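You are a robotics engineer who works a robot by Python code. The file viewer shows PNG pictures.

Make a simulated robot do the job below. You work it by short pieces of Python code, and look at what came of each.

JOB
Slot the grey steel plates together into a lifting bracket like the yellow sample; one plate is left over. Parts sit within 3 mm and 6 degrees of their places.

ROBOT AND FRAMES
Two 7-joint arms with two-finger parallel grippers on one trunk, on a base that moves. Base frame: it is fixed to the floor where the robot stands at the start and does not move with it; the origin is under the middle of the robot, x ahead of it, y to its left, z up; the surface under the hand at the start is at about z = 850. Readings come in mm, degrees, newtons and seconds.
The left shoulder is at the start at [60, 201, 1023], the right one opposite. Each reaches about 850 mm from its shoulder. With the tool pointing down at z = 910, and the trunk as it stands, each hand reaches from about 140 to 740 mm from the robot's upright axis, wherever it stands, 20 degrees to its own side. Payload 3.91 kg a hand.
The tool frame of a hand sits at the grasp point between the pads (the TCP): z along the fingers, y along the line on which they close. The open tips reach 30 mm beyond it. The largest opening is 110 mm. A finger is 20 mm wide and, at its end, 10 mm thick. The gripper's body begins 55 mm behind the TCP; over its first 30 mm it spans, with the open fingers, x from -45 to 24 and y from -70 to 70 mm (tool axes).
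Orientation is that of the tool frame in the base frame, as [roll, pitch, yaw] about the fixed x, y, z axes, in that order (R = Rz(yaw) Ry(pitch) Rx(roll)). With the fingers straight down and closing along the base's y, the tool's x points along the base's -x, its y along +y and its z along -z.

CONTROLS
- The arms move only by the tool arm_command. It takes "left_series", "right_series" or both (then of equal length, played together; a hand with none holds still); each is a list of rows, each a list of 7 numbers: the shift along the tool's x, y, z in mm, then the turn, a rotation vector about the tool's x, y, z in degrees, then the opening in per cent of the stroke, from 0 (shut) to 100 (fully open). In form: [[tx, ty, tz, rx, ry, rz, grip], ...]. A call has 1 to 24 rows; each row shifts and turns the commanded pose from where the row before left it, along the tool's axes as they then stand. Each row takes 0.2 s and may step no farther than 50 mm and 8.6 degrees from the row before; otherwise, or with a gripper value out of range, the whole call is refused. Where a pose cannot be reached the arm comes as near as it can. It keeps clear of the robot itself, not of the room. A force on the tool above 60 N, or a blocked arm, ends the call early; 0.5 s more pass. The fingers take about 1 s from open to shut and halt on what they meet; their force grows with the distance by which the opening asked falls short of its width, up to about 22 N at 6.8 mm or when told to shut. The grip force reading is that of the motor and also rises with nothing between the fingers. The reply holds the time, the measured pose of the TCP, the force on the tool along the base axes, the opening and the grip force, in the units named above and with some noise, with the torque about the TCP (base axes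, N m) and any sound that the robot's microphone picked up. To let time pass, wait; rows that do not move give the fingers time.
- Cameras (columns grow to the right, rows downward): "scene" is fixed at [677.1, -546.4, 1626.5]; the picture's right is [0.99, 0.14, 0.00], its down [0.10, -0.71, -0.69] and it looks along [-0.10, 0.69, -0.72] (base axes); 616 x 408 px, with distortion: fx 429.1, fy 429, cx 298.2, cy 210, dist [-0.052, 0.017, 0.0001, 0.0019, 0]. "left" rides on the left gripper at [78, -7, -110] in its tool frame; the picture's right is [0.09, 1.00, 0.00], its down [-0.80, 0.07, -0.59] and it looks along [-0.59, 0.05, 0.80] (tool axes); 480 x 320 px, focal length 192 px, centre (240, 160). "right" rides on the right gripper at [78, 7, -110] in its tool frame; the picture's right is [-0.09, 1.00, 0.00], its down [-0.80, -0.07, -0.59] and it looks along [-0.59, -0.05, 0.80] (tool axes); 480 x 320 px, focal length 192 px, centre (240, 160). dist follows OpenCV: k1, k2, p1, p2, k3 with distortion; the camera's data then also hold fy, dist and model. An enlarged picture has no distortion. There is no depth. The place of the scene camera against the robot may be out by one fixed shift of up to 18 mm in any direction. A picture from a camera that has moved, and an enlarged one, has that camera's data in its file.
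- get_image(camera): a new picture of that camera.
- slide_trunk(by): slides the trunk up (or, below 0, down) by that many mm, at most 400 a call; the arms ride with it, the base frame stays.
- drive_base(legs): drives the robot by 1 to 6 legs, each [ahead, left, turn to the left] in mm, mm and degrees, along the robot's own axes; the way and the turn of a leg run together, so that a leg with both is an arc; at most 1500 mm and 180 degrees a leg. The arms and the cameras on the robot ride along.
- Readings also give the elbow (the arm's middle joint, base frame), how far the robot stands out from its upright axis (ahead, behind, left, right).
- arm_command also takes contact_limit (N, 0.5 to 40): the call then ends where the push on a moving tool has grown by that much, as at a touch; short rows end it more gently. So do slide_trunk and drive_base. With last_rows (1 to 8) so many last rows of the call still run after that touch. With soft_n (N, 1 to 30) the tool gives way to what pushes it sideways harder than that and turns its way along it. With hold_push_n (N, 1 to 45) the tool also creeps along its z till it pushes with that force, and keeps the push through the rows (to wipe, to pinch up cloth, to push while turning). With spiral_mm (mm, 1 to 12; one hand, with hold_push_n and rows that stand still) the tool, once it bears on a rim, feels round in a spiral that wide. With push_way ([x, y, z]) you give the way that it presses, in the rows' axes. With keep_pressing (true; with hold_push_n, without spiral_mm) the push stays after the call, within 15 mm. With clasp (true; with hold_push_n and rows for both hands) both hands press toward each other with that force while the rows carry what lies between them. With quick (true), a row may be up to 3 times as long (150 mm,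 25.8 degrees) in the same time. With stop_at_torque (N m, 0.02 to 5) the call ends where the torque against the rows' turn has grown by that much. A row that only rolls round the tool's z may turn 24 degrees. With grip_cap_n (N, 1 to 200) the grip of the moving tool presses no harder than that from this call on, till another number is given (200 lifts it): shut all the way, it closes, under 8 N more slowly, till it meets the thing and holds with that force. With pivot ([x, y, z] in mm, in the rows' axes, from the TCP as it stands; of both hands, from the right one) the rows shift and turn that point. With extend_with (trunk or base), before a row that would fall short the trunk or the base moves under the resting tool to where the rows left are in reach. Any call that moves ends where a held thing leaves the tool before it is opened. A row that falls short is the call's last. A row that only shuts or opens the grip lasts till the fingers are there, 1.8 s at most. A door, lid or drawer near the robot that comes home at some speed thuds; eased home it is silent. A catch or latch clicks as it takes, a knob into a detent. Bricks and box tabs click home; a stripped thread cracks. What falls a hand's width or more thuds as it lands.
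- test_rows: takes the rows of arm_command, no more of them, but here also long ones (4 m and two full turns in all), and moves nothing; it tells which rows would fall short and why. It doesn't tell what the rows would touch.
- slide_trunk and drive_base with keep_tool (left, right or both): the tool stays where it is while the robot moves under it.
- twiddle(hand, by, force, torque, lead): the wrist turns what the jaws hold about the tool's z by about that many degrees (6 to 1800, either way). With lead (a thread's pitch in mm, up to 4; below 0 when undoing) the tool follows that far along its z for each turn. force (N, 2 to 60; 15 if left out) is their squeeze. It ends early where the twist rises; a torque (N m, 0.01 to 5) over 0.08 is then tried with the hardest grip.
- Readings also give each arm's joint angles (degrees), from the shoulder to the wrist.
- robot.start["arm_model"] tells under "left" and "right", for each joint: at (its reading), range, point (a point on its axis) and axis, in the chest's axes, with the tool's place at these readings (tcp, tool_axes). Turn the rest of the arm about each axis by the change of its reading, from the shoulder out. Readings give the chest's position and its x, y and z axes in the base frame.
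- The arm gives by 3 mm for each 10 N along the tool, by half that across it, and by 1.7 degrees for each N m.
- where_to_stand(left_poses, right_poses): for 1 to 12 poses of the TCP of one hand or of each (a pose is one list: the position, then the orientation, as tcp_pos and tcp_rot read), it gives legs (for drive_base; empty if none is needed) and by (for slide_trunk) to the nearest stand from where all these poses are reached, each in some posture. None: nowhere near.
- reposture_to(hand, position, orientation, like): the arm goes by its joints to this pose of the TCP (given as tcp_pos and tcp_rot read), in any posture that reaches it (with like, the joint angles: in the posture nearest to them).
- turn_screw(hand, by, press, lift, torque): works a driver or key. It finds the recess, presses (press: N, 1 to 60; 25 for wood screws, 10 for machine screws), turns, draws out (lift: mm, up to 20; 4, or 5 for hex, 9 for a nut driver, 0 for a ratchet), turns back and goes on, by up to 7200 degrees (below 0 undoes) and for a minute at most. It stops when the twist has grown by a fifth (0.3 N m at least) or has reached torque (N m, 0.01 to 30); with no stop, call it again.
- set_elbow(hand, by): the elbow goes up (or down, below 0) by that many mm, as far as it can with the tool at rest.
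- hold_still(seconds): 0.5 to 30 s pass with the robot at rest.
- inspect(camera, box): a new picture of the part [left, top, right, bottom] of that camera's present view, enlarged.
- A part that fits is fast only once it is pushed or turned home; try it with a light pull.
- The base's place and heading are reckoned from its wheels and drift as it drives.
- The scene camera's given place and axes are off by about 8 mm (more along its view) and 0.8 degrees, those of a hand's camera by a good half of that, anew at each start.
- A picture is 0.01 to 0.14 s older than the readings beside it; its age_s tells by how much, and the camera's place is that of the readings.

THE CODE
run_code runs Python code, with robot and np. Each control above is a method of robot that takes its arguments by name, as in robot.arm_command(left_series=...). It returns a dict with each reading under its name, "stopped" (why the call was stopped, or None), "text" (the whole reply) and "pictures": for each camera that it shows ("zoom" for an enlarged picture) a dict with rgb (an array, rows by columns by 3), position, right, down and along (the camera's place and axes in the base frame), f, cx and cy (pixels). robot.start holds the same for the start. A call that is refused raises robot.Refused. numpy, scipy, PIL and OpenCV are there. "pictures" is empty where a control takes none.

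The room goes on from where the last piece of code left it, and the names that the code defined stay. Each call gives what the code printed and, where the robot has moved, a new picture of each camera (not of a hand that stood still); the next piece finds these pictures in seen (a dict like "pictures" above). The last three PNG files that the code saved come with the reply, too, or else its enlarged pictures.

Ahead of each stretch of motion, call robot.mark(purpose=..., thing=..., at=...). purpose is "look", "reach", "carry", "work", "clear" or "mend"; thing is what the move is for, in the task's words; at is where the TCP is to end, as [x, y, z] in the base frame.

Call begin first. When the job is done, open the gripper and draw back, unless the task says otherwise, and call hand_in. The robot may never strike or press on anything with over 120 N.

Request:
begin()

```text
The code runs in /workdir/runs/start0.
clock: 0.0
left_tcp_pos: [352.0, 315.2, 1123.0]
left_tcp_rot: [180.0, -0.1, -180.0]
left_contact_force: [-0.3, -0.3, -0.5]
left_ft_torque: [0.01, -0.01, -0.03]
left_finger_gap: 109.8
left_gripper_force: 0.1
left_joint angles: [1.4, -3.7, 0.9, 95.8, -20.0, 87.8, 0.3]
left_elbow: [35.0, 316.8, 1339.8]
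right_tcp_pos: [368.9, -82.9, 1136.2]
right_tcp_rot: [-180.0, -0.1, 179.9]
right_contact_force: [-0.3, -0.3, -0.7]
right_ft_torque: [0.0, -0.03, 0.0]
right_finger_gap: 109.9
right_gripper_force: 0.0
right_joint angles: [-29.4, 12.8, 7.7, 90.6, -17.6, 89.3, 39.2]
right_elbow: [125.8, -280.5, 1346.7]
trunk travel left (down, up): [-467.0, 123.0]
robot x, y, heading: [0.5, -0.9, 0.0]
stands out: [421.0, 287.0, 386.0, 355.0]
chest position: [2.3, 1.6, 1023.1]
chest axes: [[1.0, 0.0, -0.0011], [0.0, 1.0, -0.0004], [0.0011, 0.0004, 1.0]]
at 0 s; pictures: scene, right, left
```

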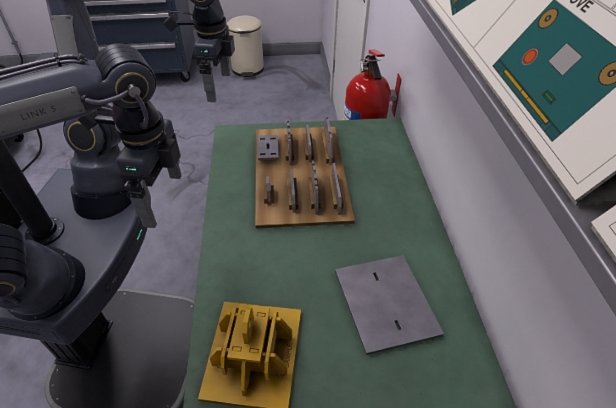

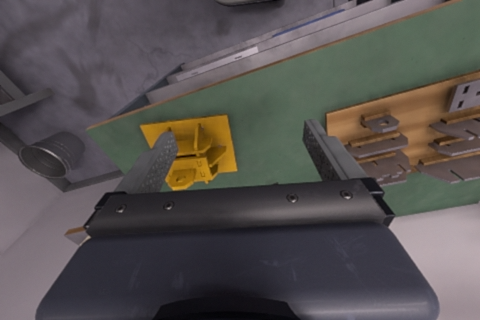

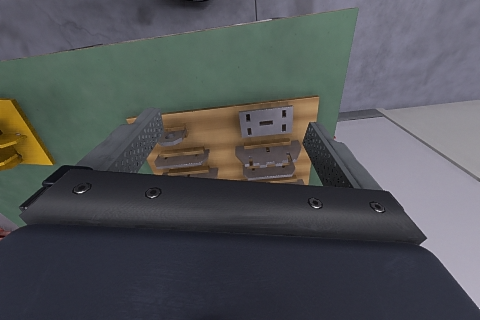

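```python
from PIL import Image
import cv2, json
print(robot.start.keys())
def save(p,name):
    Image.fromarray(p['rgb']).save(name)
a=robot.inspect(camera='scene',box=[190,290,310,408]); print(a['text']); zs=a['pictures']['zoom']; save(zs,'z_sample.png'); print(zs['rgb'].shape)
a=robot.inspect(camera='scene',box=[245,112,365,232]); zr=a['pictures']['zoom']; save(zr,'z_rack.png')
a=robot.inspect(camera='scene',box=[325,245,450,360]); zb=a['pictures']['zoom']; save(zb,'z_base.png')
print({k:v for k,v in zb.items() if k!='rgb'})
for c,p in robot.start['pictures'].items(): print(c,{k:v for k,v in p.items() if k!='rgb'})
print(robot.start['arm_model'])
```

```text
dict_keys(['stopped', 'text', 'clock', 'left_tcp_pos', 'left_tcp_rot', 'left_contact_force', 'left_ft_torque', 'left_finger_gap', 'left_gripper_force', 'left_joint angles', 'left_elbow', 'right_tcp_pos', 'right_tcp_rot', 'right_contact_force', 'right_ft_torque', 'right_finger_gap', 'right_gripper_force', 'right_joint angles', 'right_elbow', 'trunk travel left (down, up)', 'robot x, y, heading', 'stands out', 'chest position', 'chest axes', 'pictures', 'arm_model'])
3.40 times; it has an f, cx and cy of its own
(411, 616, 3)
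{'position': array([ 677.1, -546.4, 1626.5]), 'right': array([0.9903, 0.1392, 0.    ]), 'down': array([ 0.1003, -0.713 , -0.694 ]), 'along': array([-0.0966,  0.6872, -0.72  ]), 'f': 1511.6, 'cx': -9.2, 'cy': -123.5, 'age_s': 0.055}
scene {'position': array([ 677.1, -546.4, 1626.5]), 'right': array([0.9903, 0.1392, 0.    ]), 'down': array([ 0.1003, -0.713 , -0.694 ]), 'along': array([-0.0966,  0.6872, -0.72  ]), 'f': 429.1, 'cx': 298.2, 'cy': 210.0, 'fy': 429.0, 'dist': array([-0.052 ,  0.017 ,  0.0001,  0.0019,  0.    ]), 'model': 'radial', 'age_s': 0.055}
right {'position': array([ 291.5,  -75.3, 1245. ]), 'right': array([8.780e-02, 9.961e-01, 4.000e-04]), 'down': array([ 0.8004, -0.0708,  0.5953]), 'along': array([ 0.5929, -0.0519, -0.8036]), 'f': 191.5, 'cx': 240.0, 'cy': 160.0, 'age_s': 0.045}
left {'position': array([ 272.4,  308.6, 1234.4]), 'right': array([-8.790e-02,  9.961e-01,  6.000e-04]), 'down': array([0.8017, 0.0704, 0.5936]), 'along': array([ 0.5912,  0.0526, -0.8048]), 'f': 191.5, 'cx': 240.0, 'cy': 160.0, 'age_s': 0.042}
{'left': {'at': [1.37, -3.7, 0.89, 95.83, -20.01, 87.82, 0.28], 'range': [[-129.0, 129.0], [-84.0, 118.0], [-147.0, 147.0], [2.0, 152.0], [-164.0, 164.0], [-115.0, 115.0], [-172.0, 172.0]], 'point': [[59.0, 145.8, -150.8], [58.8, 201.0, 0.4], [52.2, 235.5, 95.5], [36.7, 316.0, 317.4], [136.5, 315.5, 313.8], [348.5, 314.5, 305.9], [348.6, 314.5, 235.9]], 'axis': [[-0.0011, 0.3425, 0.9395], [-0.0236, 0.9393, -0.3424], [0.0655, -0.3403, -0.938], [-0.008, 0.9398, -0.3415], [-0.9993, 0.0048, 0.0368], [0.0049, 1.0, 0.0005], [-0.0012, -0.0004, 1.0]], 'slides': [False, False, False, False, False, False, False], 'tcp': [348.7, 314.6, 100.9], 'tool_axes': [[-1.0, -0.0001, -0.0012], [-0.0001, 1.0, 0.0004], [0.0012, 0.0004, -1.0]]}, 'right': {'at':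 [-29.35, 12.76, 7.68, 90.57, -17.58, 89.28, 39.19], 'range': [[-129.0, 129.0], [-84.0, 118.0], [-147.0, 147.0], [2.0, 152.0], [-164.0, 164.0], [-115.0, 115.0], [-172.0, 172.0]], 'point': [[59.0, -146.6, -151.0], [58.8, -201.9, 0.2], [78.3, -225.5, 96.9], [123.5, -280.7, 322.5], [200.9, -217.6, 321.3], [365.4, -83.5, 318.9], [365.4, -83.5, 248.9]], 'axis': [[0.0011, 0.3433, -0.9392], [-0.4905, 0.8186, 0.2987], [0.1914, -0.2332, 0.9534], [-0.5998, 0.7411, 0.3017], [0.775, 0.6318, -0.0115], [-0.6319, 0.7751, -0.0003], [0.0011, 0.0005, -1.0]], 'slides': [False, False, False, False, False, False, False], 'tcp': [365.6, -83.4, 113.9], 'tool_axes': [[-1.0, 0.0, -0.0011], [0.0, 1.0, 0.0005], [0.0011, 0.0005, -1.0]]}}
at 0 s; pictures: z_sample.png, z_rack.png, z_base.png
```

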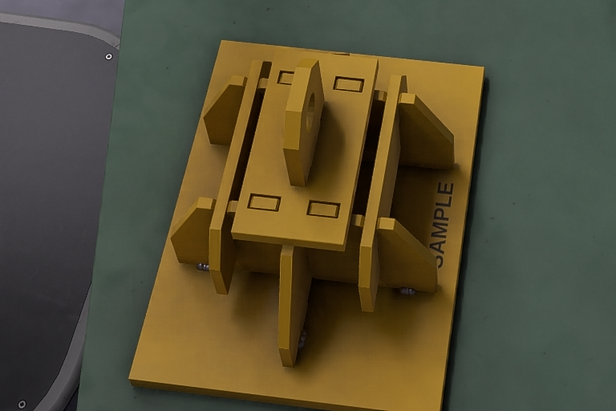

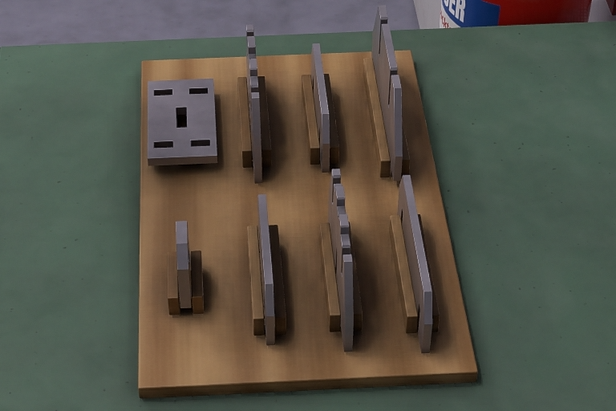

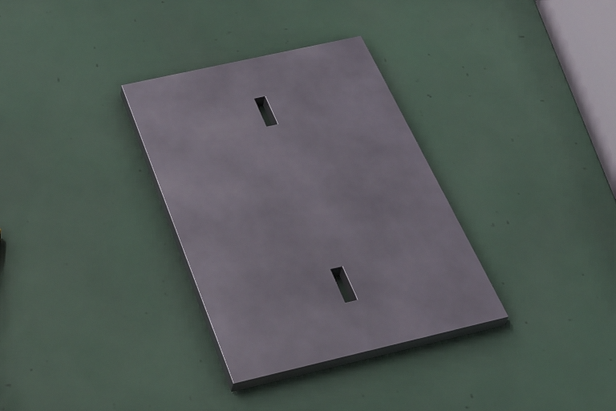

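```python
Z={}
def zoom(cam,box,name,scale=2):
    a=robot.inspect(camera=cam,box=box); p=a['pictures']['zoom']; Z[name]=p
    im=Image.fromarray(p['rgb']); im=im.resize((int(im.width*scale),int(im.height*scale)),Image.BICUBIC); im.save(name+'.png')
    print(name,a['text'],p['rgb'].shape)
    return p
zoom('left',[225,95,325,195],'l0a')
zoom('left',[140,110,230,190],'l0b')
zoom('right',[335,100,480,197],'r0a')
```

```text
l0a 3.20 times; it has an f, cx and cy of its own (320, 480, 3)
l0b 4.00 times; it has an f, cx and cy of its own (320, 480, 3)
r0a 3.30 times; it has an f, cx and cy of its own (320, 480, 3)
at 0 s; pictures: l0a.png, l0b.png, r0a.png
```

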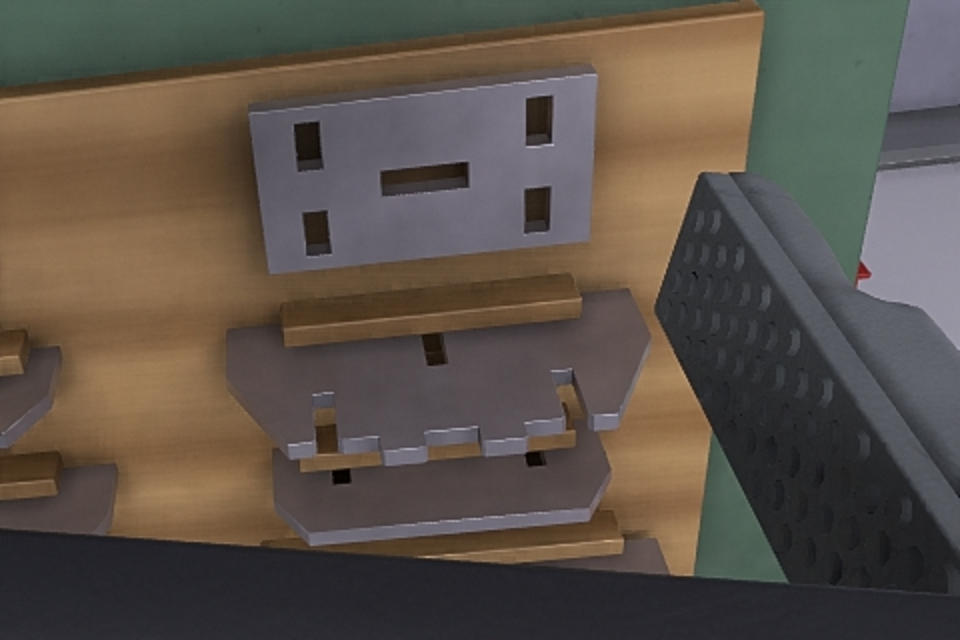

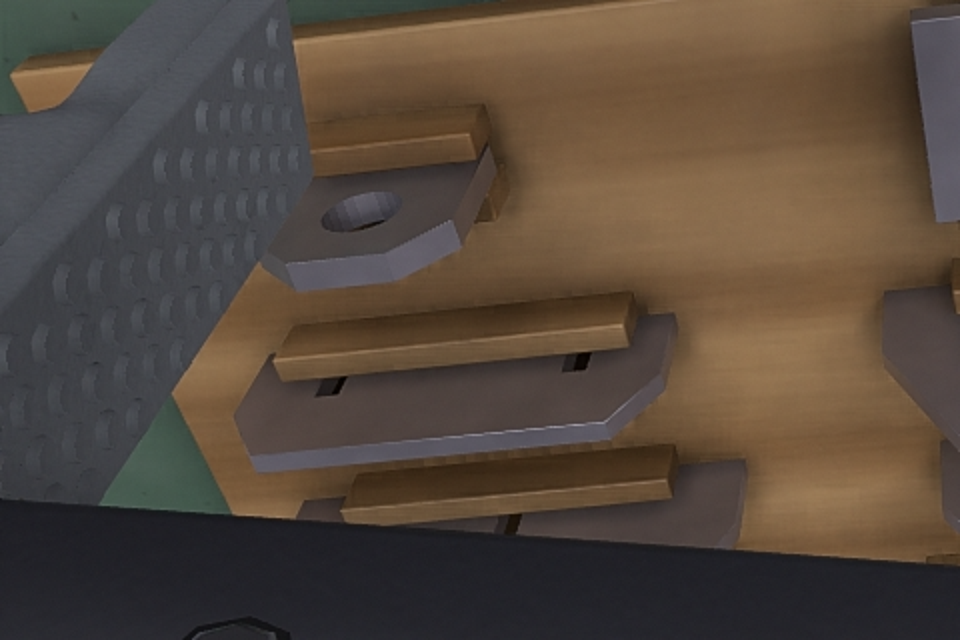

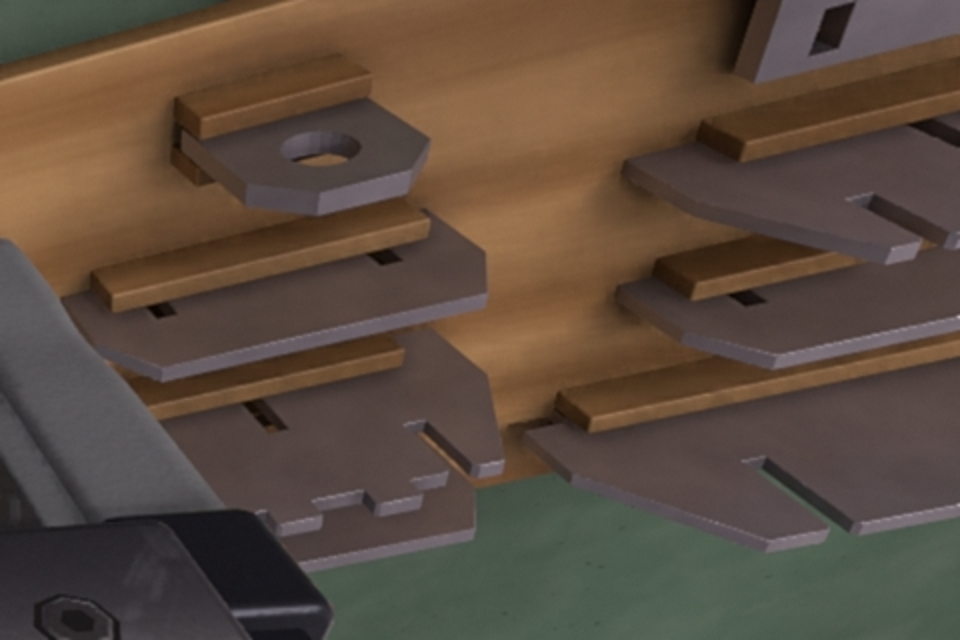

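```python
zoom('right',[140,110,250,195],'r0s')
zoom('scene',[200,298,302,366],'s0a')
zoom('scene',[200,335,302,403],'s0b')
```

```text
r0s 3.77 times; it has an f, cx and cy of its own (320, 480, 3)
s0a 5.92 times; it has an f, cx and cy of its own (411, 616, 3)
s0b 5.86 times; it has an f, cx and cy of its own (411, 616, 3)
at 0 s; pictures: r0s.png, s0a.png, s0b.png
```

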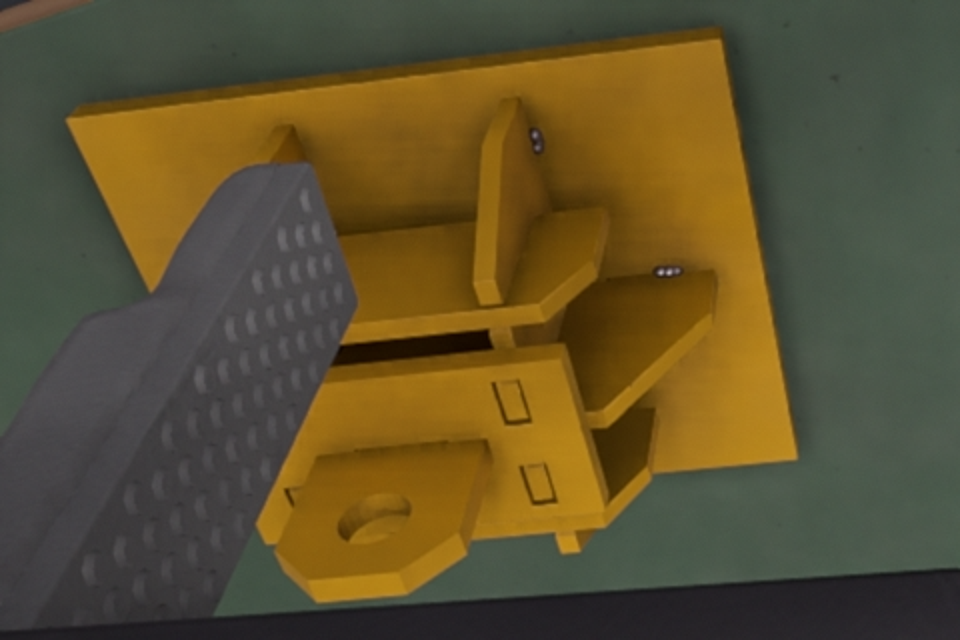

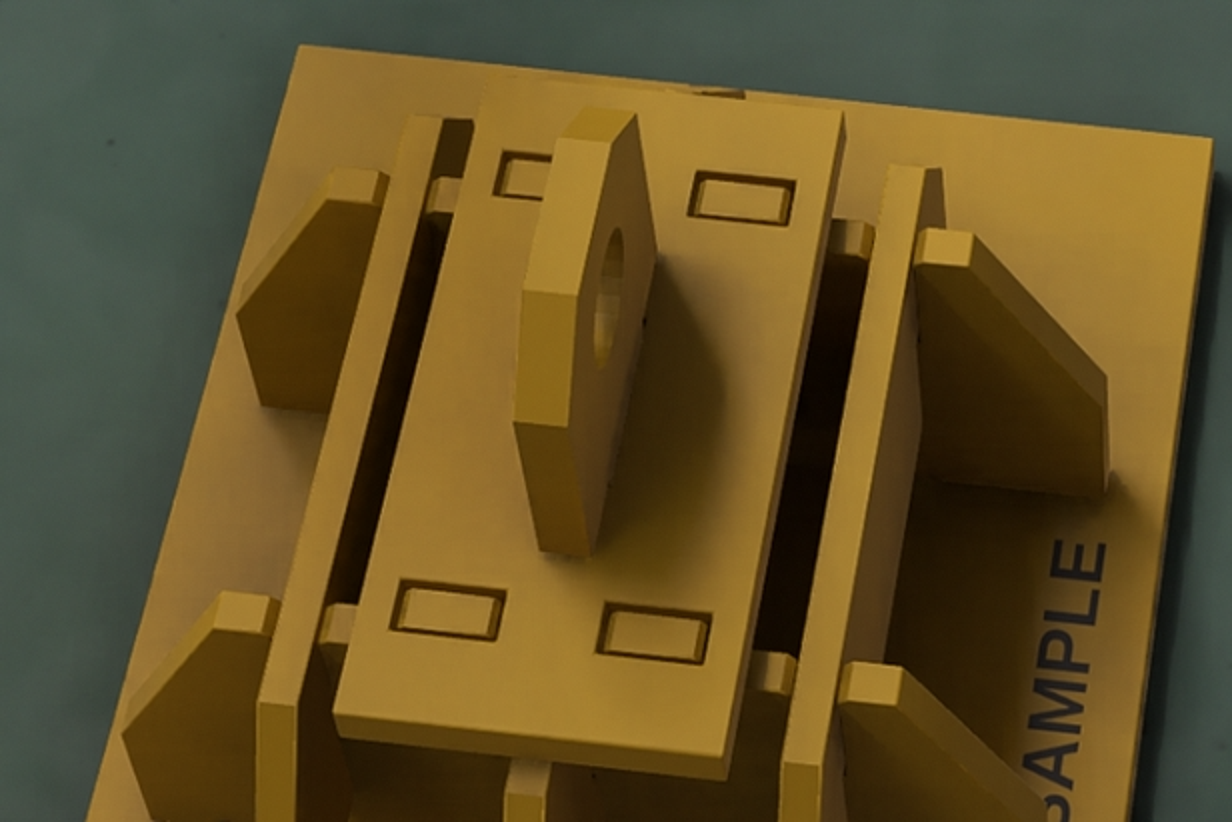

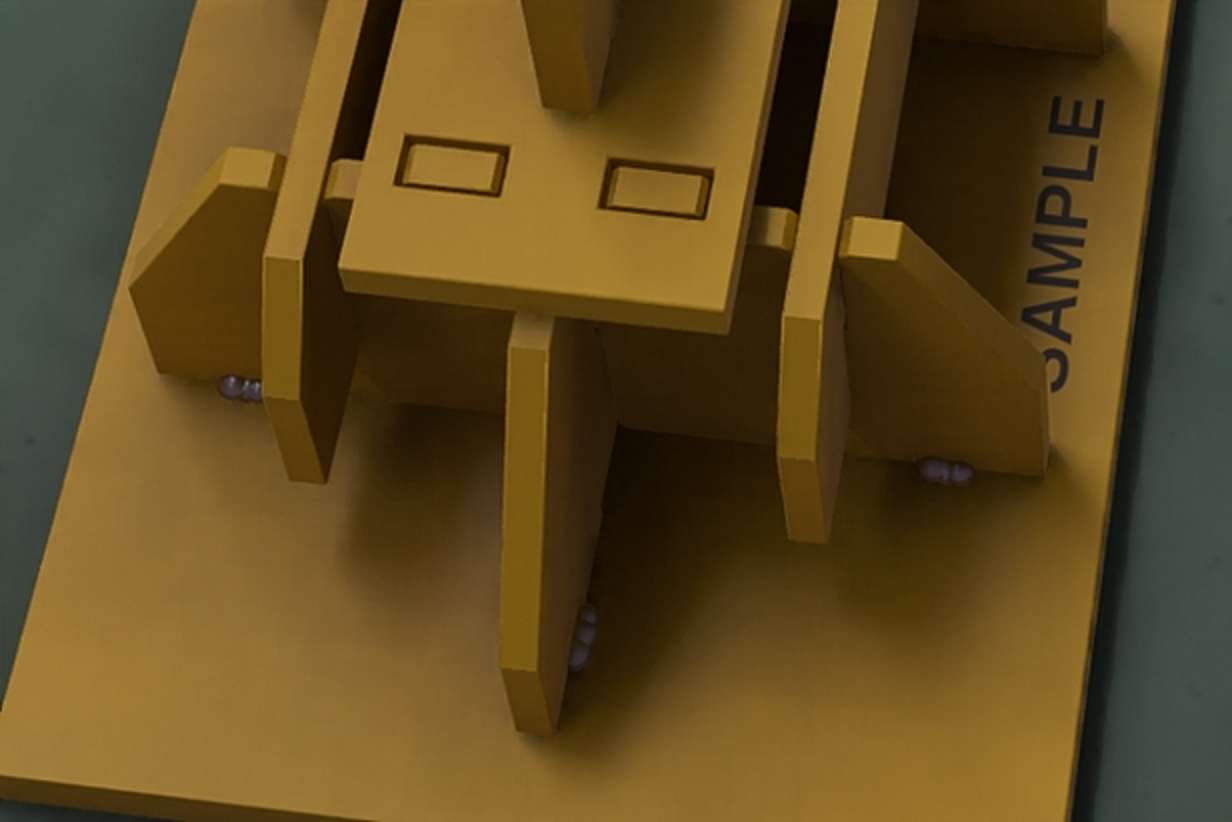

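```python
import time, pickle
from scipy.spatial.transform import Rotation as Rot
def mosaic(cam,box,zf=5.0,name=None,state=None):
    W,H=(616,408) if cam=='scene' else (480,320)
    f0,cx0,cy0=(429.1,298.2,210.0) if cam=='scene' else (191.5,240.,160.)
    w=int(W/zf); h=int(w*2/3)
    l,t,r,b=box
    nx=max(1,int(np.ceil((r-l-w)/(w-8)))+1); ny=max(1,int(np.ceil((b-t-h)/(h-6)))+1)
    xs=np.linspace(l,max(l,r-w),nx).astype(int); ys=np.linspace(t,max(t,b-h),ny).astype(int)
    F=f0*zf; CX=(cx0-l)*zf; CY=(cy0-t)*zf
    OW,OH=int((r-l)*zf),int((b-t)*zf)
    acc=np.zeros((OH,OW,3),np.float32); wt=np.zeros((OH,OW),np.float32); tiles=[]
    for y in ys:
        for x in xs:
            p=robot.inspect(camera=cam,box=[int(x),int(y),int(min(W,x+w)),int(min(H,y+h))])['pictures']['zoom']; tiles.append(p)
            s=F/p['f']
            # continuous coords: pixel i spans [i,i+1]
            M=np.array([[s,0,s*(0.5-p['cx'])+CX-0.5],[0,s,s*(0.5-p['cy'])+CY-0.5]])
            hh,ww=p['rgb'].shape[:2]
            m=np.minimum(np.minimum(np.arange(ww),ww-1-np.arange(ww))[None,:],np.minimum(np.arange(hh),hh-1-np.arange(hh))[:,None]).astype(np.float32)
            m=np.clip((m-1.5)/20,0,1)
            im=cv2.warpAffine(p['rgb'].astype(np.float32),M,(OW,OH),flags=cv2.INTER_CUBIC); mm=cv2.warpAffine(m,M,(OW,OH))
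            ov=(mm>0.1)&(wt>0.1)
            if ov.sum()>200:
                g=(acc[ov]/wt[ov][:,None]).mean(0)/im[ov].mean(0); im=im*g
            acc+=im*mm[...,None]; wt+=mm
    img=acc/np.maximum(wt,1e-6)[...,None]
    img=img*(235/np.percentile(img[wt>0],99.7))
    out=dict(rgb=np.clip(img,0,255).astype(np.uint8),f=F,cx=CX,cy=CY,cam=cam,valid=wt>0.05,state=state,**{k:np.mean([t_[k] for t_ in tiles],0) for k in ['position','right','down','along']})
    out['possd']=np.std([t_['position'] for t_ in tiles],0)
    if name: Z[name]=out; Image.fromarray(out['rgb']).save(name+'.png')
    return out
t=time.time()
m=mosaic('scene',[245,112,365,232],6,'S_rack'); print(time.time()-t)
m=mosaic('left',[120,85,330,195],6,'L0',robot.start); print(time.time()-t, m['possd'], m['position'])
m=mosaic('right',[315,65,480,200],6,'R0',robot.start); print(time.time()-t)
```

```text
5.178080320358276
12.271902799606323 [5.68434189e-14 5.68434189e-14 2.27373675e-13] [ 272.4  308.6 1234.4]
18.009522438049316
at 0 s; pictures: S_rack.png, L0.png, R0.png
```

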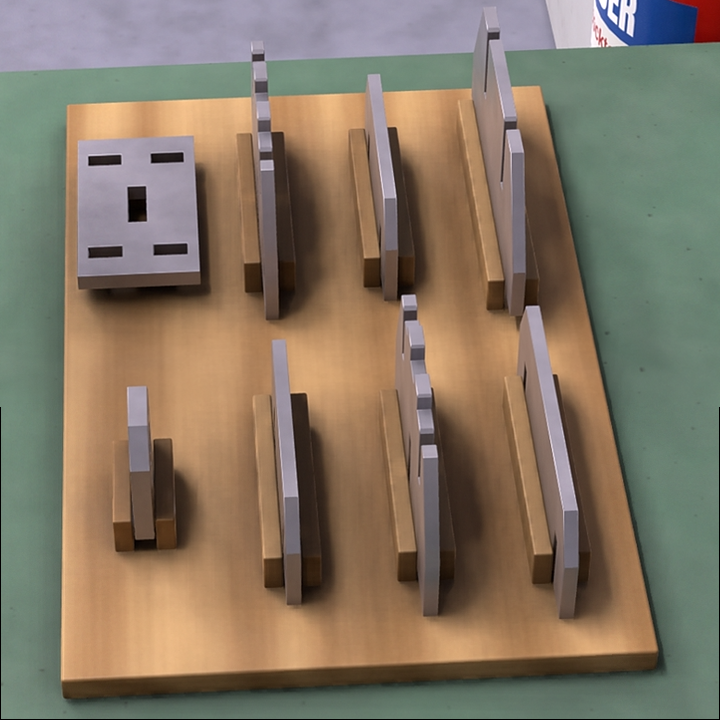

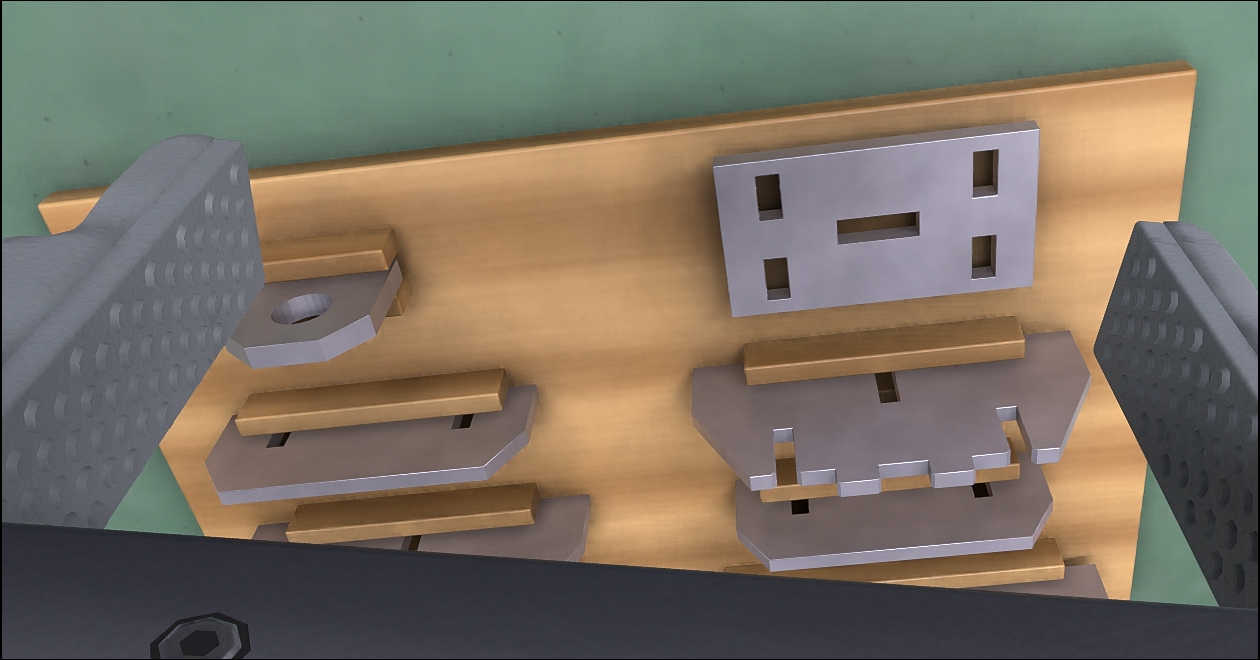

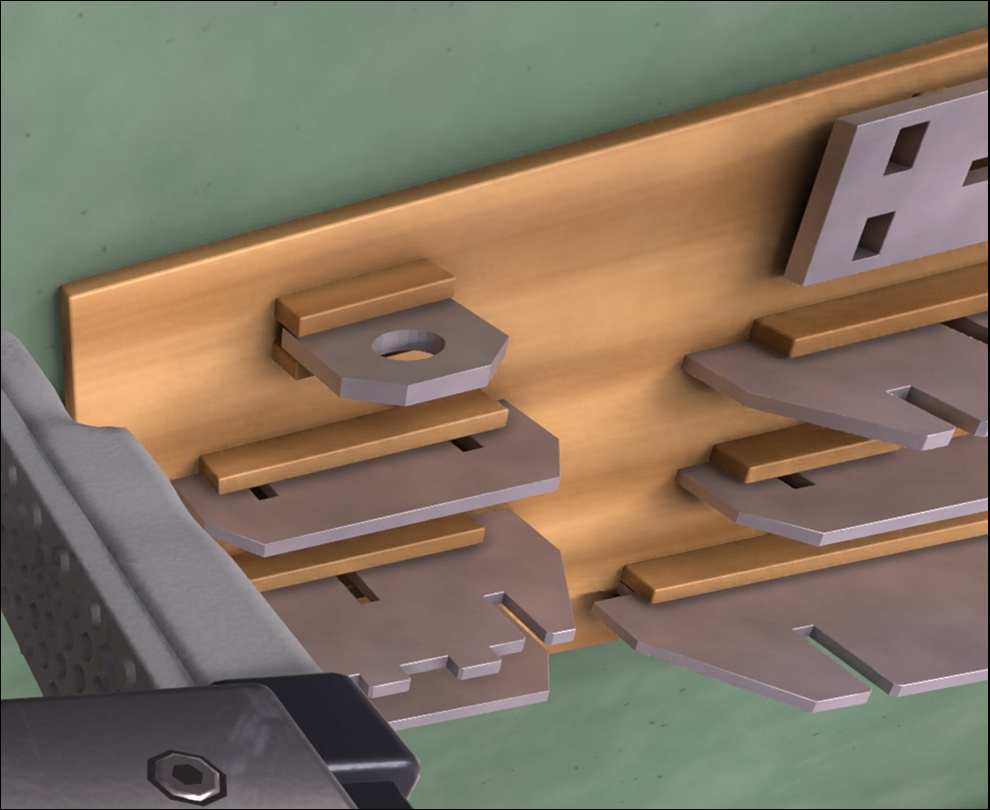

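```python
def Rc(p):
    R=np.array([p['right'],p['down'],p['along']]).T
    u,s,vt=np.linalg.svd(R); return u@vt
def ray(p,uv):
    d=Rc(p)@np.array([(uv[0]-p['cx'])/p['f'],(uv[1]-p['cy'])/p['f'],1.]); return np.array(p['position'],float),d/np.linalg.norm(d)
def proj(p,X):
    c=(np.atleast_2d(X)-p['position'])@Rc(p); return np.c_[p['cx']+p['f']*c[:,0]/c[:,2],p['cy']+p['f']*c[:,1]/c[:,2]]
def onz(p,uv,z):
    o,d=ray(p,uv); return o+d*(z-o[2])/d[2]
def onpl(p,uv,P0,n):
    o,d=ray(p,uv); return o+d*((np.array(P0)-o)@n)/(d@n)
def tri(obs):
    A=np.zeros((3,3));b=np.zeros(3)
    for p,uv in obs:
        o,d=ray(p,uv); M=np.eye(3)-np.outer(d,d); A+=M;b+=M@o
    X=np.linalg.solve(A,b)
    return X,[np.linalg.norm(np.cross(X-ray(p,uv)[0],ray(p,uv)[1])) for p,uv in obs]
np.set_printoptions(precision=2,suppress=True,linewidth=160)
pts={'c1':{'S_rack':(78,276),'L0':(714,167),'R0':(858,125)},'c2':{'S_rack':(200,272),'L0':(733,317),'R0':(805,285)},
'c3':{'S_rack':(78,141),'L0':(1039,129)},'c4':{'S_rack':(193,136),'L0':(1032,286)},
'b1':{'S_rack':(62,683),'L0':(39,206),'R0':(70,295)},'b3':{'S_rack':(67,104),'L0':(1196,71)},
'sB1':{'S_rack':(283,497),'L0':(218,492),'R0':(265,545)},'sB2':{'S_rack':(273,341),'L0':(484,467),'R0':(559,477)},
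'sA1':{'S_rack':(383,198),'L0':(770,560),'R0':(822,533)},'sA2':{'S_rack':(367,75),'L0':(1033,537)},
'xA1':{'S_rack':(261,161),'L0':(750,477),'R0':(930,434)},'xA2':{'S_rack':(251,42),'L0':(1061,448)},
'xB1':{'S_rack':(422,458)},'sp1':{'S_rack':(509,153),'R0':(815,703)},
'lug1':{'S_rack':(128,425),'L0':(245,349),'R0':(405,385)},'lug2':{'S_rack':(127,388),'L0':(322,341),'R0':(489,366)},
}
for k,v in pts.items():
    if len(v)>1:
        X,e=tri([(Z[n],uv) for n,uv in v.items()]); print(k,X,np.array(e))
m=mosaic('scene',[325,245,455,365],6,'S_base')
m=mosaic('scene',[190,290,310,408],6,'S_samp')
m=mosaic('right',[130,105,250,200],6,'R0s',robot.start)
```

```text
c1 [431.19 326.88 878.55] [18.16 12.49  6.42]
c2 [486.07 338.93 877.74] [17.15 11.71  5.76]
c3 [410.81 431.22 880.01] [14.76 14.76]
c4 [466.42 443.58 878.77] [13.78 13.78]
b1 [470.34  95.92 869.13] [17.6  12.69  5.93]
b3 [393.2  483.53 862.5 ] [14.89 14.89]
sB1 [550.81 159.65 917.31] [17.21 11.47  6.2 ]
sB2 [533.19 254.11 914.16] [17.11 11.2   6.33]
sA1 [568.86 360.71 911.08] [15.82  9.92  6.4 ]
sA2 [551.6  457.96 911.98] [11.76 11.76]
xA1 [514.63 347.35 933.05] [18.43 11.35  7.52]
xA2 [497.09 449.52 930.94] [12.22 12.22]
sp1 [631.17 380.24 932.93] [8.64 8.64]
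lug1 [484.62 181.85 925.96] [18.14 11.87  7.18]
lug2 [480.28 205.86 924.54] [17.25 11.7   6.43]
at 0 s; pictures: S_base.png, S_samp.png, R0s.png
```

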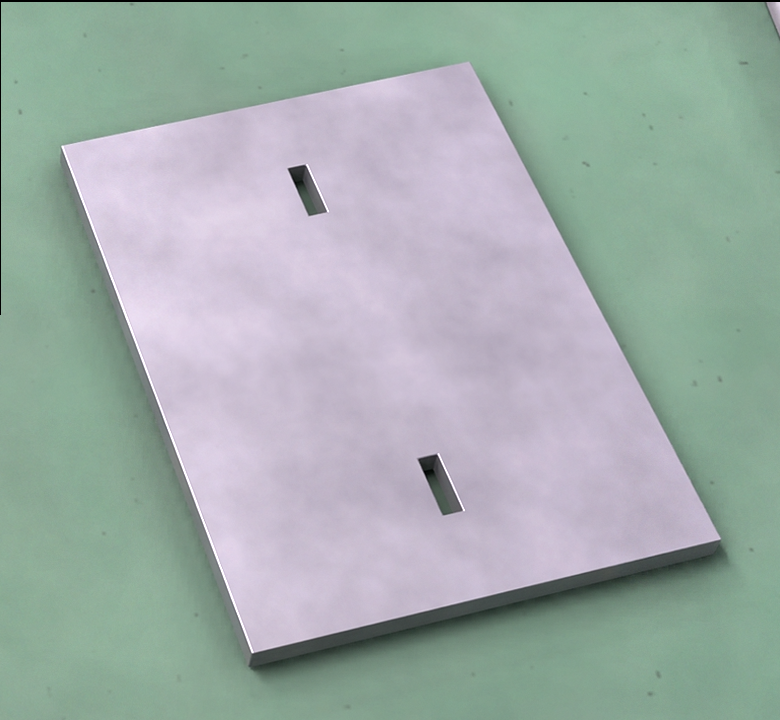

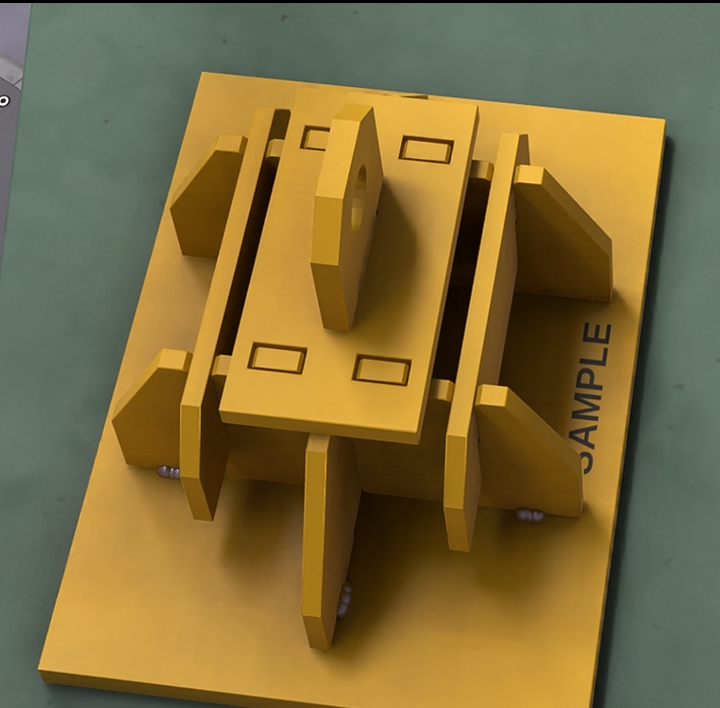

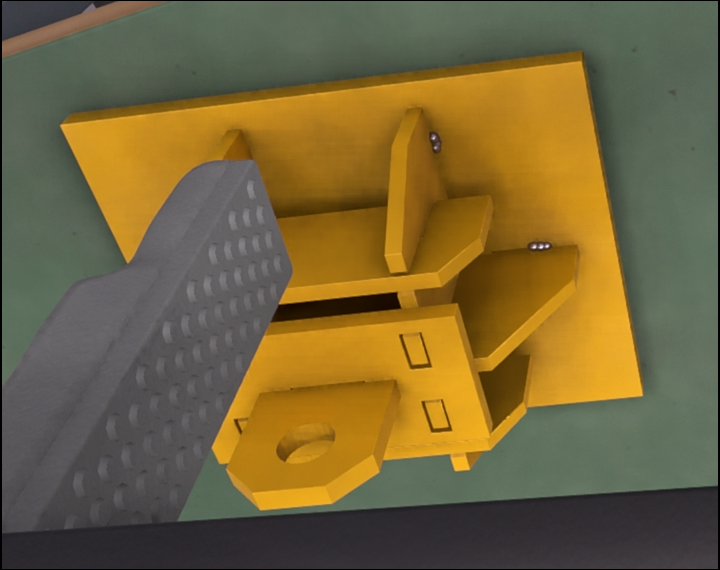

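```python
m=mosaic('scene',[0,0,616,408],2.5,'S_all')
m=mosaic('right',[0,0,480,240],3,'R0all',robot.start)
m=mosaic('left',[0,0,480,240],3,'L0all',robot.start)
```

```text
at 0 s; pictures: S_all.png, R0all.png, L0all.png
```

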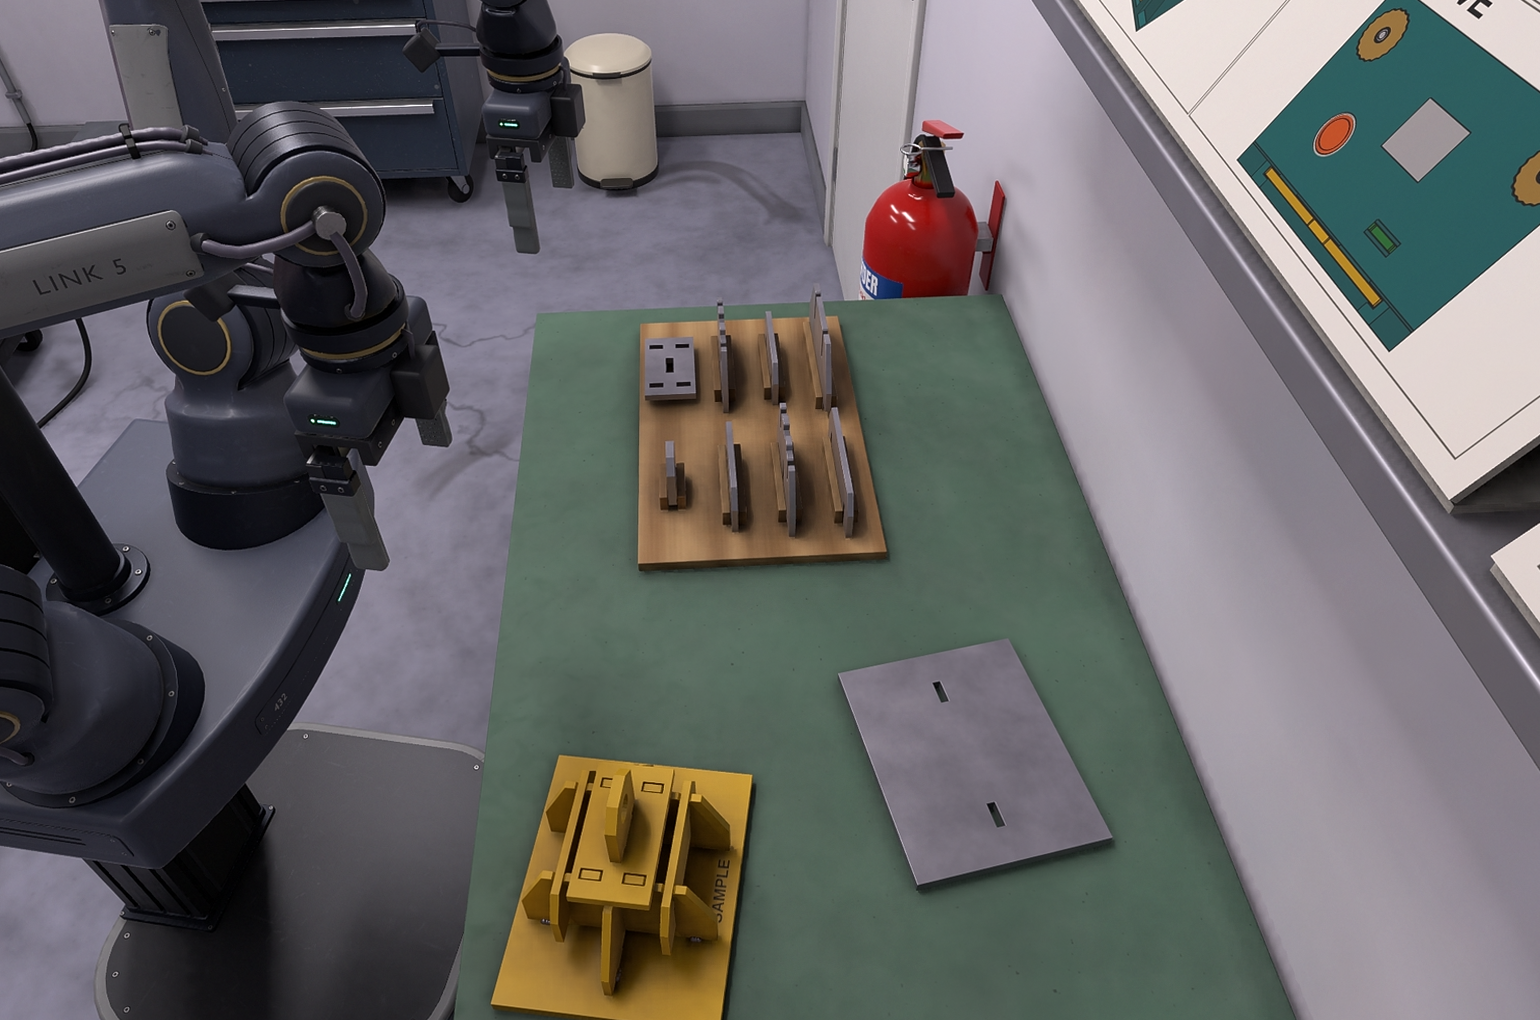

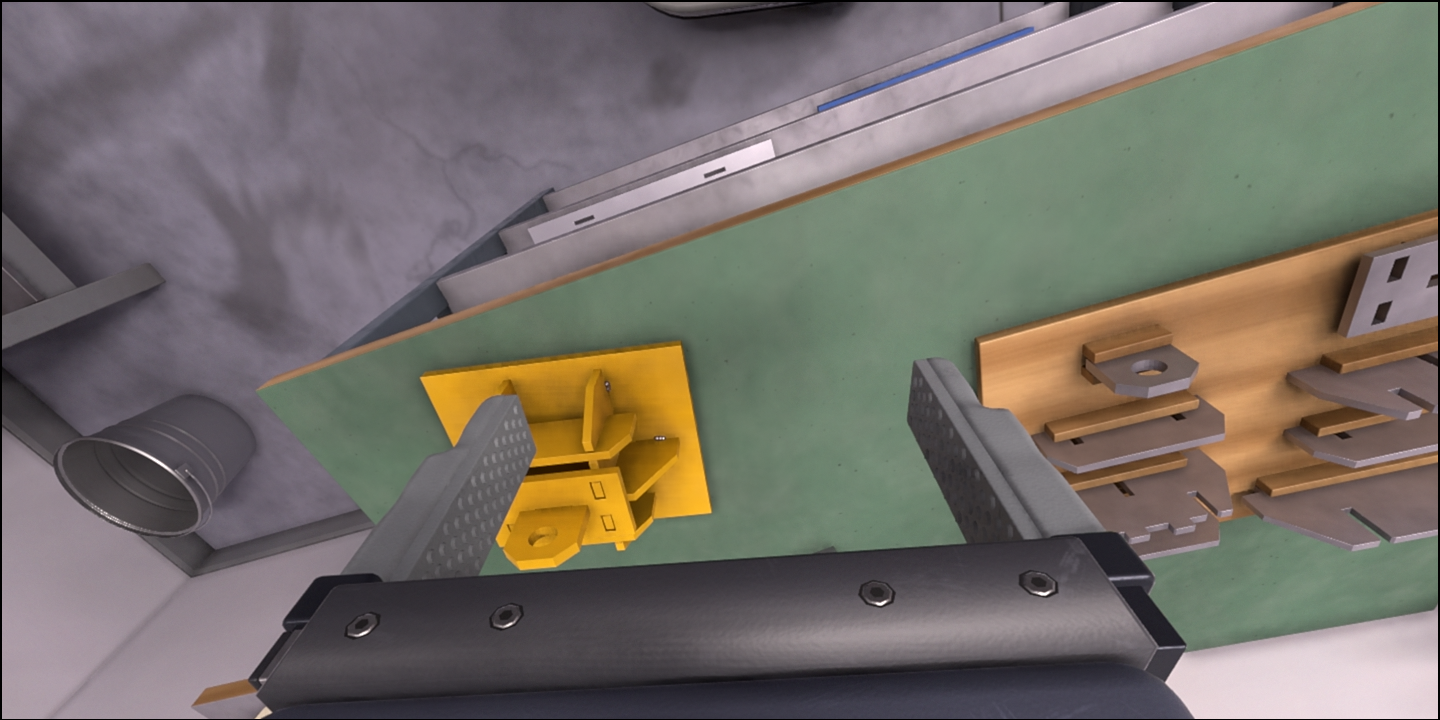

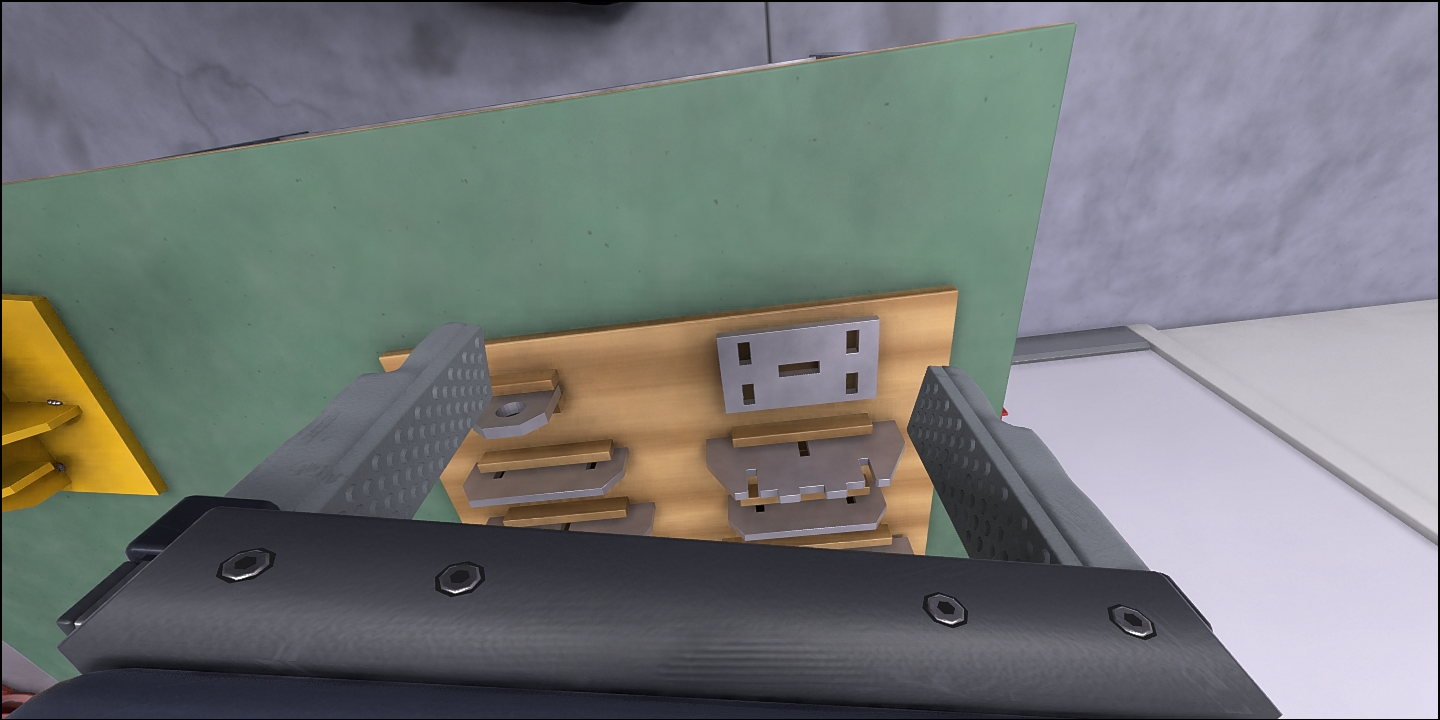

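```python
from scipy.optimize import least_squares
def Rrpy(r): return Rot.from_euler('xyz',r,degrees=True).as_matrix()
def Rv(v): return Rot.from_rotvec(np.radians(v)).as_matrix()
st=robot.start
for h in ['left','right']:
    p=st['pictures'][h]; Rt=Rrpy(st[h+'_tcp_rot']); print(h,Rt.T@(p['position']-st[h+'_tcp_pos']), Rot.from_matrix(Rt.T@Rc(p)).as_euler('xyz',degrees=True))
    q=Z['L0all' if h=='left' else 'R0all']
    tips=np.array([[sx*10,sy*55,30] for sy in(-1,1) for sx in (1,-1)])@Rt.T+st[h+'_tcp_pos']
    print(proj(q,tips)); 
    tips=np.array([[sx*10,y,30] for y in(-65,55) for sx in (1,-1)])@Rt.T+st[h+'_tcp_pos']
    print('scene',proj(Z['S_all'],tips))
pts.update({'y1':{'S_samp':(202,72),'R0s':(583,62),'L0all':(36,301)},'y2':{'S_samp':(666,119),'R0s':(642,396),'L0all':(159,494)},'y3':{'S_samp':(38,669),'R0s':(61,125)},
 'yc1':{'S_samp':(476,99),'R0s':(491,434)},'t1':{'S_all':(538,313),'L0all':(1076,23)},'bp':{'S_base':(62,147),'R0all':(834,550)}})
names=[k for k,v in pts.items() if len(v)>1 and k not in('sp1','sA2','bp')]
def corr(p,c):
    R=Rc(p); q=dict(p); R2=R@Rv(c[3:]); q['position']=p['position']+R@c[:3]; q['right'],q['down'],q['along']=R2.T; return q
def res(x):
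    C={'scene':x[0:6],'left':x[6:12],'right':x[12:18]}; X=x[18:].reshape(-1,3); r=[]
    V={n:corr(Z[n],C[Z[n]['cam']]) for n in set(sum([list(v) for v in pts.values()],[]))}
    for k,XX in zip(names,X):
        for n,uv in pts[k].items(): r+=list((proj(V[n],XX)[0]-uv)/1.5)
    D=dict(zip(names,X))
    for a,b in [('c1','c2'),('c1','c3'),('c1','c4'),('b1','b3'),('y1','y2'),('y1','y3'),('sB1','sA1'),('sB1','sB2')]: r.append((D[a][2]-D[b][2])/0.3)
    r+=list(C['scene']/[12,12,14,.6,.6,.6])+list(C['left']/[2.5,2.5,3,.35,.35,.35])+list(C['right']/[2.5,2.5,3,.35,.35,.35])
    return np.array(r)
x0=np.r_[np.zeros(18),np.concatenate([tri([(Z[n],uv) for n,uv in pts[k].items()])[0] for k in names])]
s=least_squares(res,x0,loss='soft_l1'); print(s.x[:18].reshape(3,6),s.cost)
for k,X in zip(names,s.x[18:].reshape(-1,3)): print(k,X)
print(s.fun)
```

```text
left [  79.79   -6.6  -111.26] [-36.51   0.02  84.96]
[[514.84 360.95]
 [523.5  425.57]
 [920.41 393.44]
 [900.5  453.59]]
scene [[499.55 267.53]
 [521.15 269.29]
 [536.06 200.11]
 [556.02 201.6 ]]
right [  77.6     7.46 -108.66] [-36.63   0.03  94.94]
[[510.13 389.56]
 [531.05 451.17]
 [924.66 356.73]
 [915.69 422.92]]
scene [[335.19 596.08]
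 [365.38 599.53]
 [403.42 467.91]
 [430.51 470.67]]
[[ -3.95  16.88  -1.99   0.21  -0.91  -0.27]
 [ -0.32   1.45   5.81  -0.05   0.25  -0.48]
 [  0.32  -1.17 -11.9    0.04  -0.32   0.05]] 22.17649851594374
c1 [421.77 320.65 882.37]
c2 [475.44 332.63 882.4 ]
c3 [399.47 420.51 882.35]
c4 [453.54 432.46 882.37]
b1 [464.74  93.37 865.91]
b3 [381.72 470.45 865.96]
sB1 [543.66 157.99 915.96]
sB2 [523.66 250.77 915.91]
sA1 [556.34 353.76 915.93]
xA1 [503.31 340.43 936.39]
xA2 [482.59 437.71 935.19]
lug1 [477.37 179.57 924.86]
lug2 [472.66 203.41 924.22]
y1 [ 447.75 -118.68  865.02]
y2 [ 604.93 -113.47  865.05]
y3 [ 455.11 -315.71  865.04]
yc1 [ 554.7  -161.35  942.16]
t1 [246.23 488.31 855.59]
[-0.4   0.05  0.06  0.21  0.    0.06 -0.45 -1.2   0.59 -0.11 -1.09  0.09 -0.41  0.07  0.06  0.27  0.06 -0.04 -0.02 -0.05 -0.47 -1.12  0.21 -0.28 -0.65  0.75
 -0.07  1.22  0.31  0.11  0.66 -0.14  0.09 -0.2  -0.29 -0.6  -0.   -0.63 -0.18  0.01 -0.1  -0.01  0.63 -0.16 -0.64 -0.3   0.41 -0.07 -0.57  4.63  0.23  0.1
  0.29  0.54  0.48 -0.61 -0.23 -0.44  0.31  1.24 -0.3  -0.2   0.9   0.18  1.47 -0.19 -0.43  0.07  0.12 -0.84  0.27 -0.26 -0.16 -0.66 -0.43  1.31 -0.27  0.08
 -0.29 -0.07  0.98  0.6   0.23 -0.03 -0.16 -0.25 -0.62  0.58  0.98  0.67 -1.16  0.29  0.13  0.29 -0.11  0.06 -0.   -0.17 -0.1  -0.04  0.11  0.18 -0.33  1.41
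 -0.14  0.35 -1.52 -0.45 -0.13  0.58  1.94 -0.14  0.73 -1.37  0.13 -0.47 -3.97  0.12 -0.93  0.14]
at 0 s; pictures: none, as the robot has not moved
```

```python
from PIL import ImageDraw
def crops(items,name,half=25,k=8,cols=4):
    ims=[]
    for n,uv in items:
        img=Image.fromarray(Z[n]['rgb']); u,v=int(round(uv[0])),int(round(uv[1]))
        c=img.crop((u-half,v-half,u+half,v+half)); a=np.asarray(c).astype(float); lo,hi=np.percentile(a,[0.5,99.5]); c=Image.fromarray(np.clip((a-lo)/(hi-lo+1e-6)*255,0,255).astype(np.uint8))
        c=c.resize((2*half*k,2*half*k),Image.BICUBIC); d=ImageDraw.Draw(c)
        x,y=(uv[0]-u+half)*k,(uv[1]-v+half)*k
        for dx,dy in[(1,0),(-1,0),(0,1),(0,-1)]: d.line([x+4*dx,y+4*dy,x+14*dx,y+14*dy],fill='red')
        d.text((3,3),f'{n} {uv[0]:.1f},{uv[1]:.1f}',fill='cyan'); ims.append(c)
    w=2*half*k; rows=(len(ims)+cols-1)//cols; o=Image.new('RGB',(w*cols,w*rows))
    for i,c in enumerate(ims): o.paste(c,((i%cols)*w,(i//cols)*w))
    o.save(name)
mosaic('left',[40,90,420,230],6,'L0f',robot.start); mosaic('right',[60,90,420,230],6,'R0f',robot.start); mosaic('scene',[100,30,260,240],6,'S_f0')
```

```text
at 0 s; pictures: S_f0.png
```

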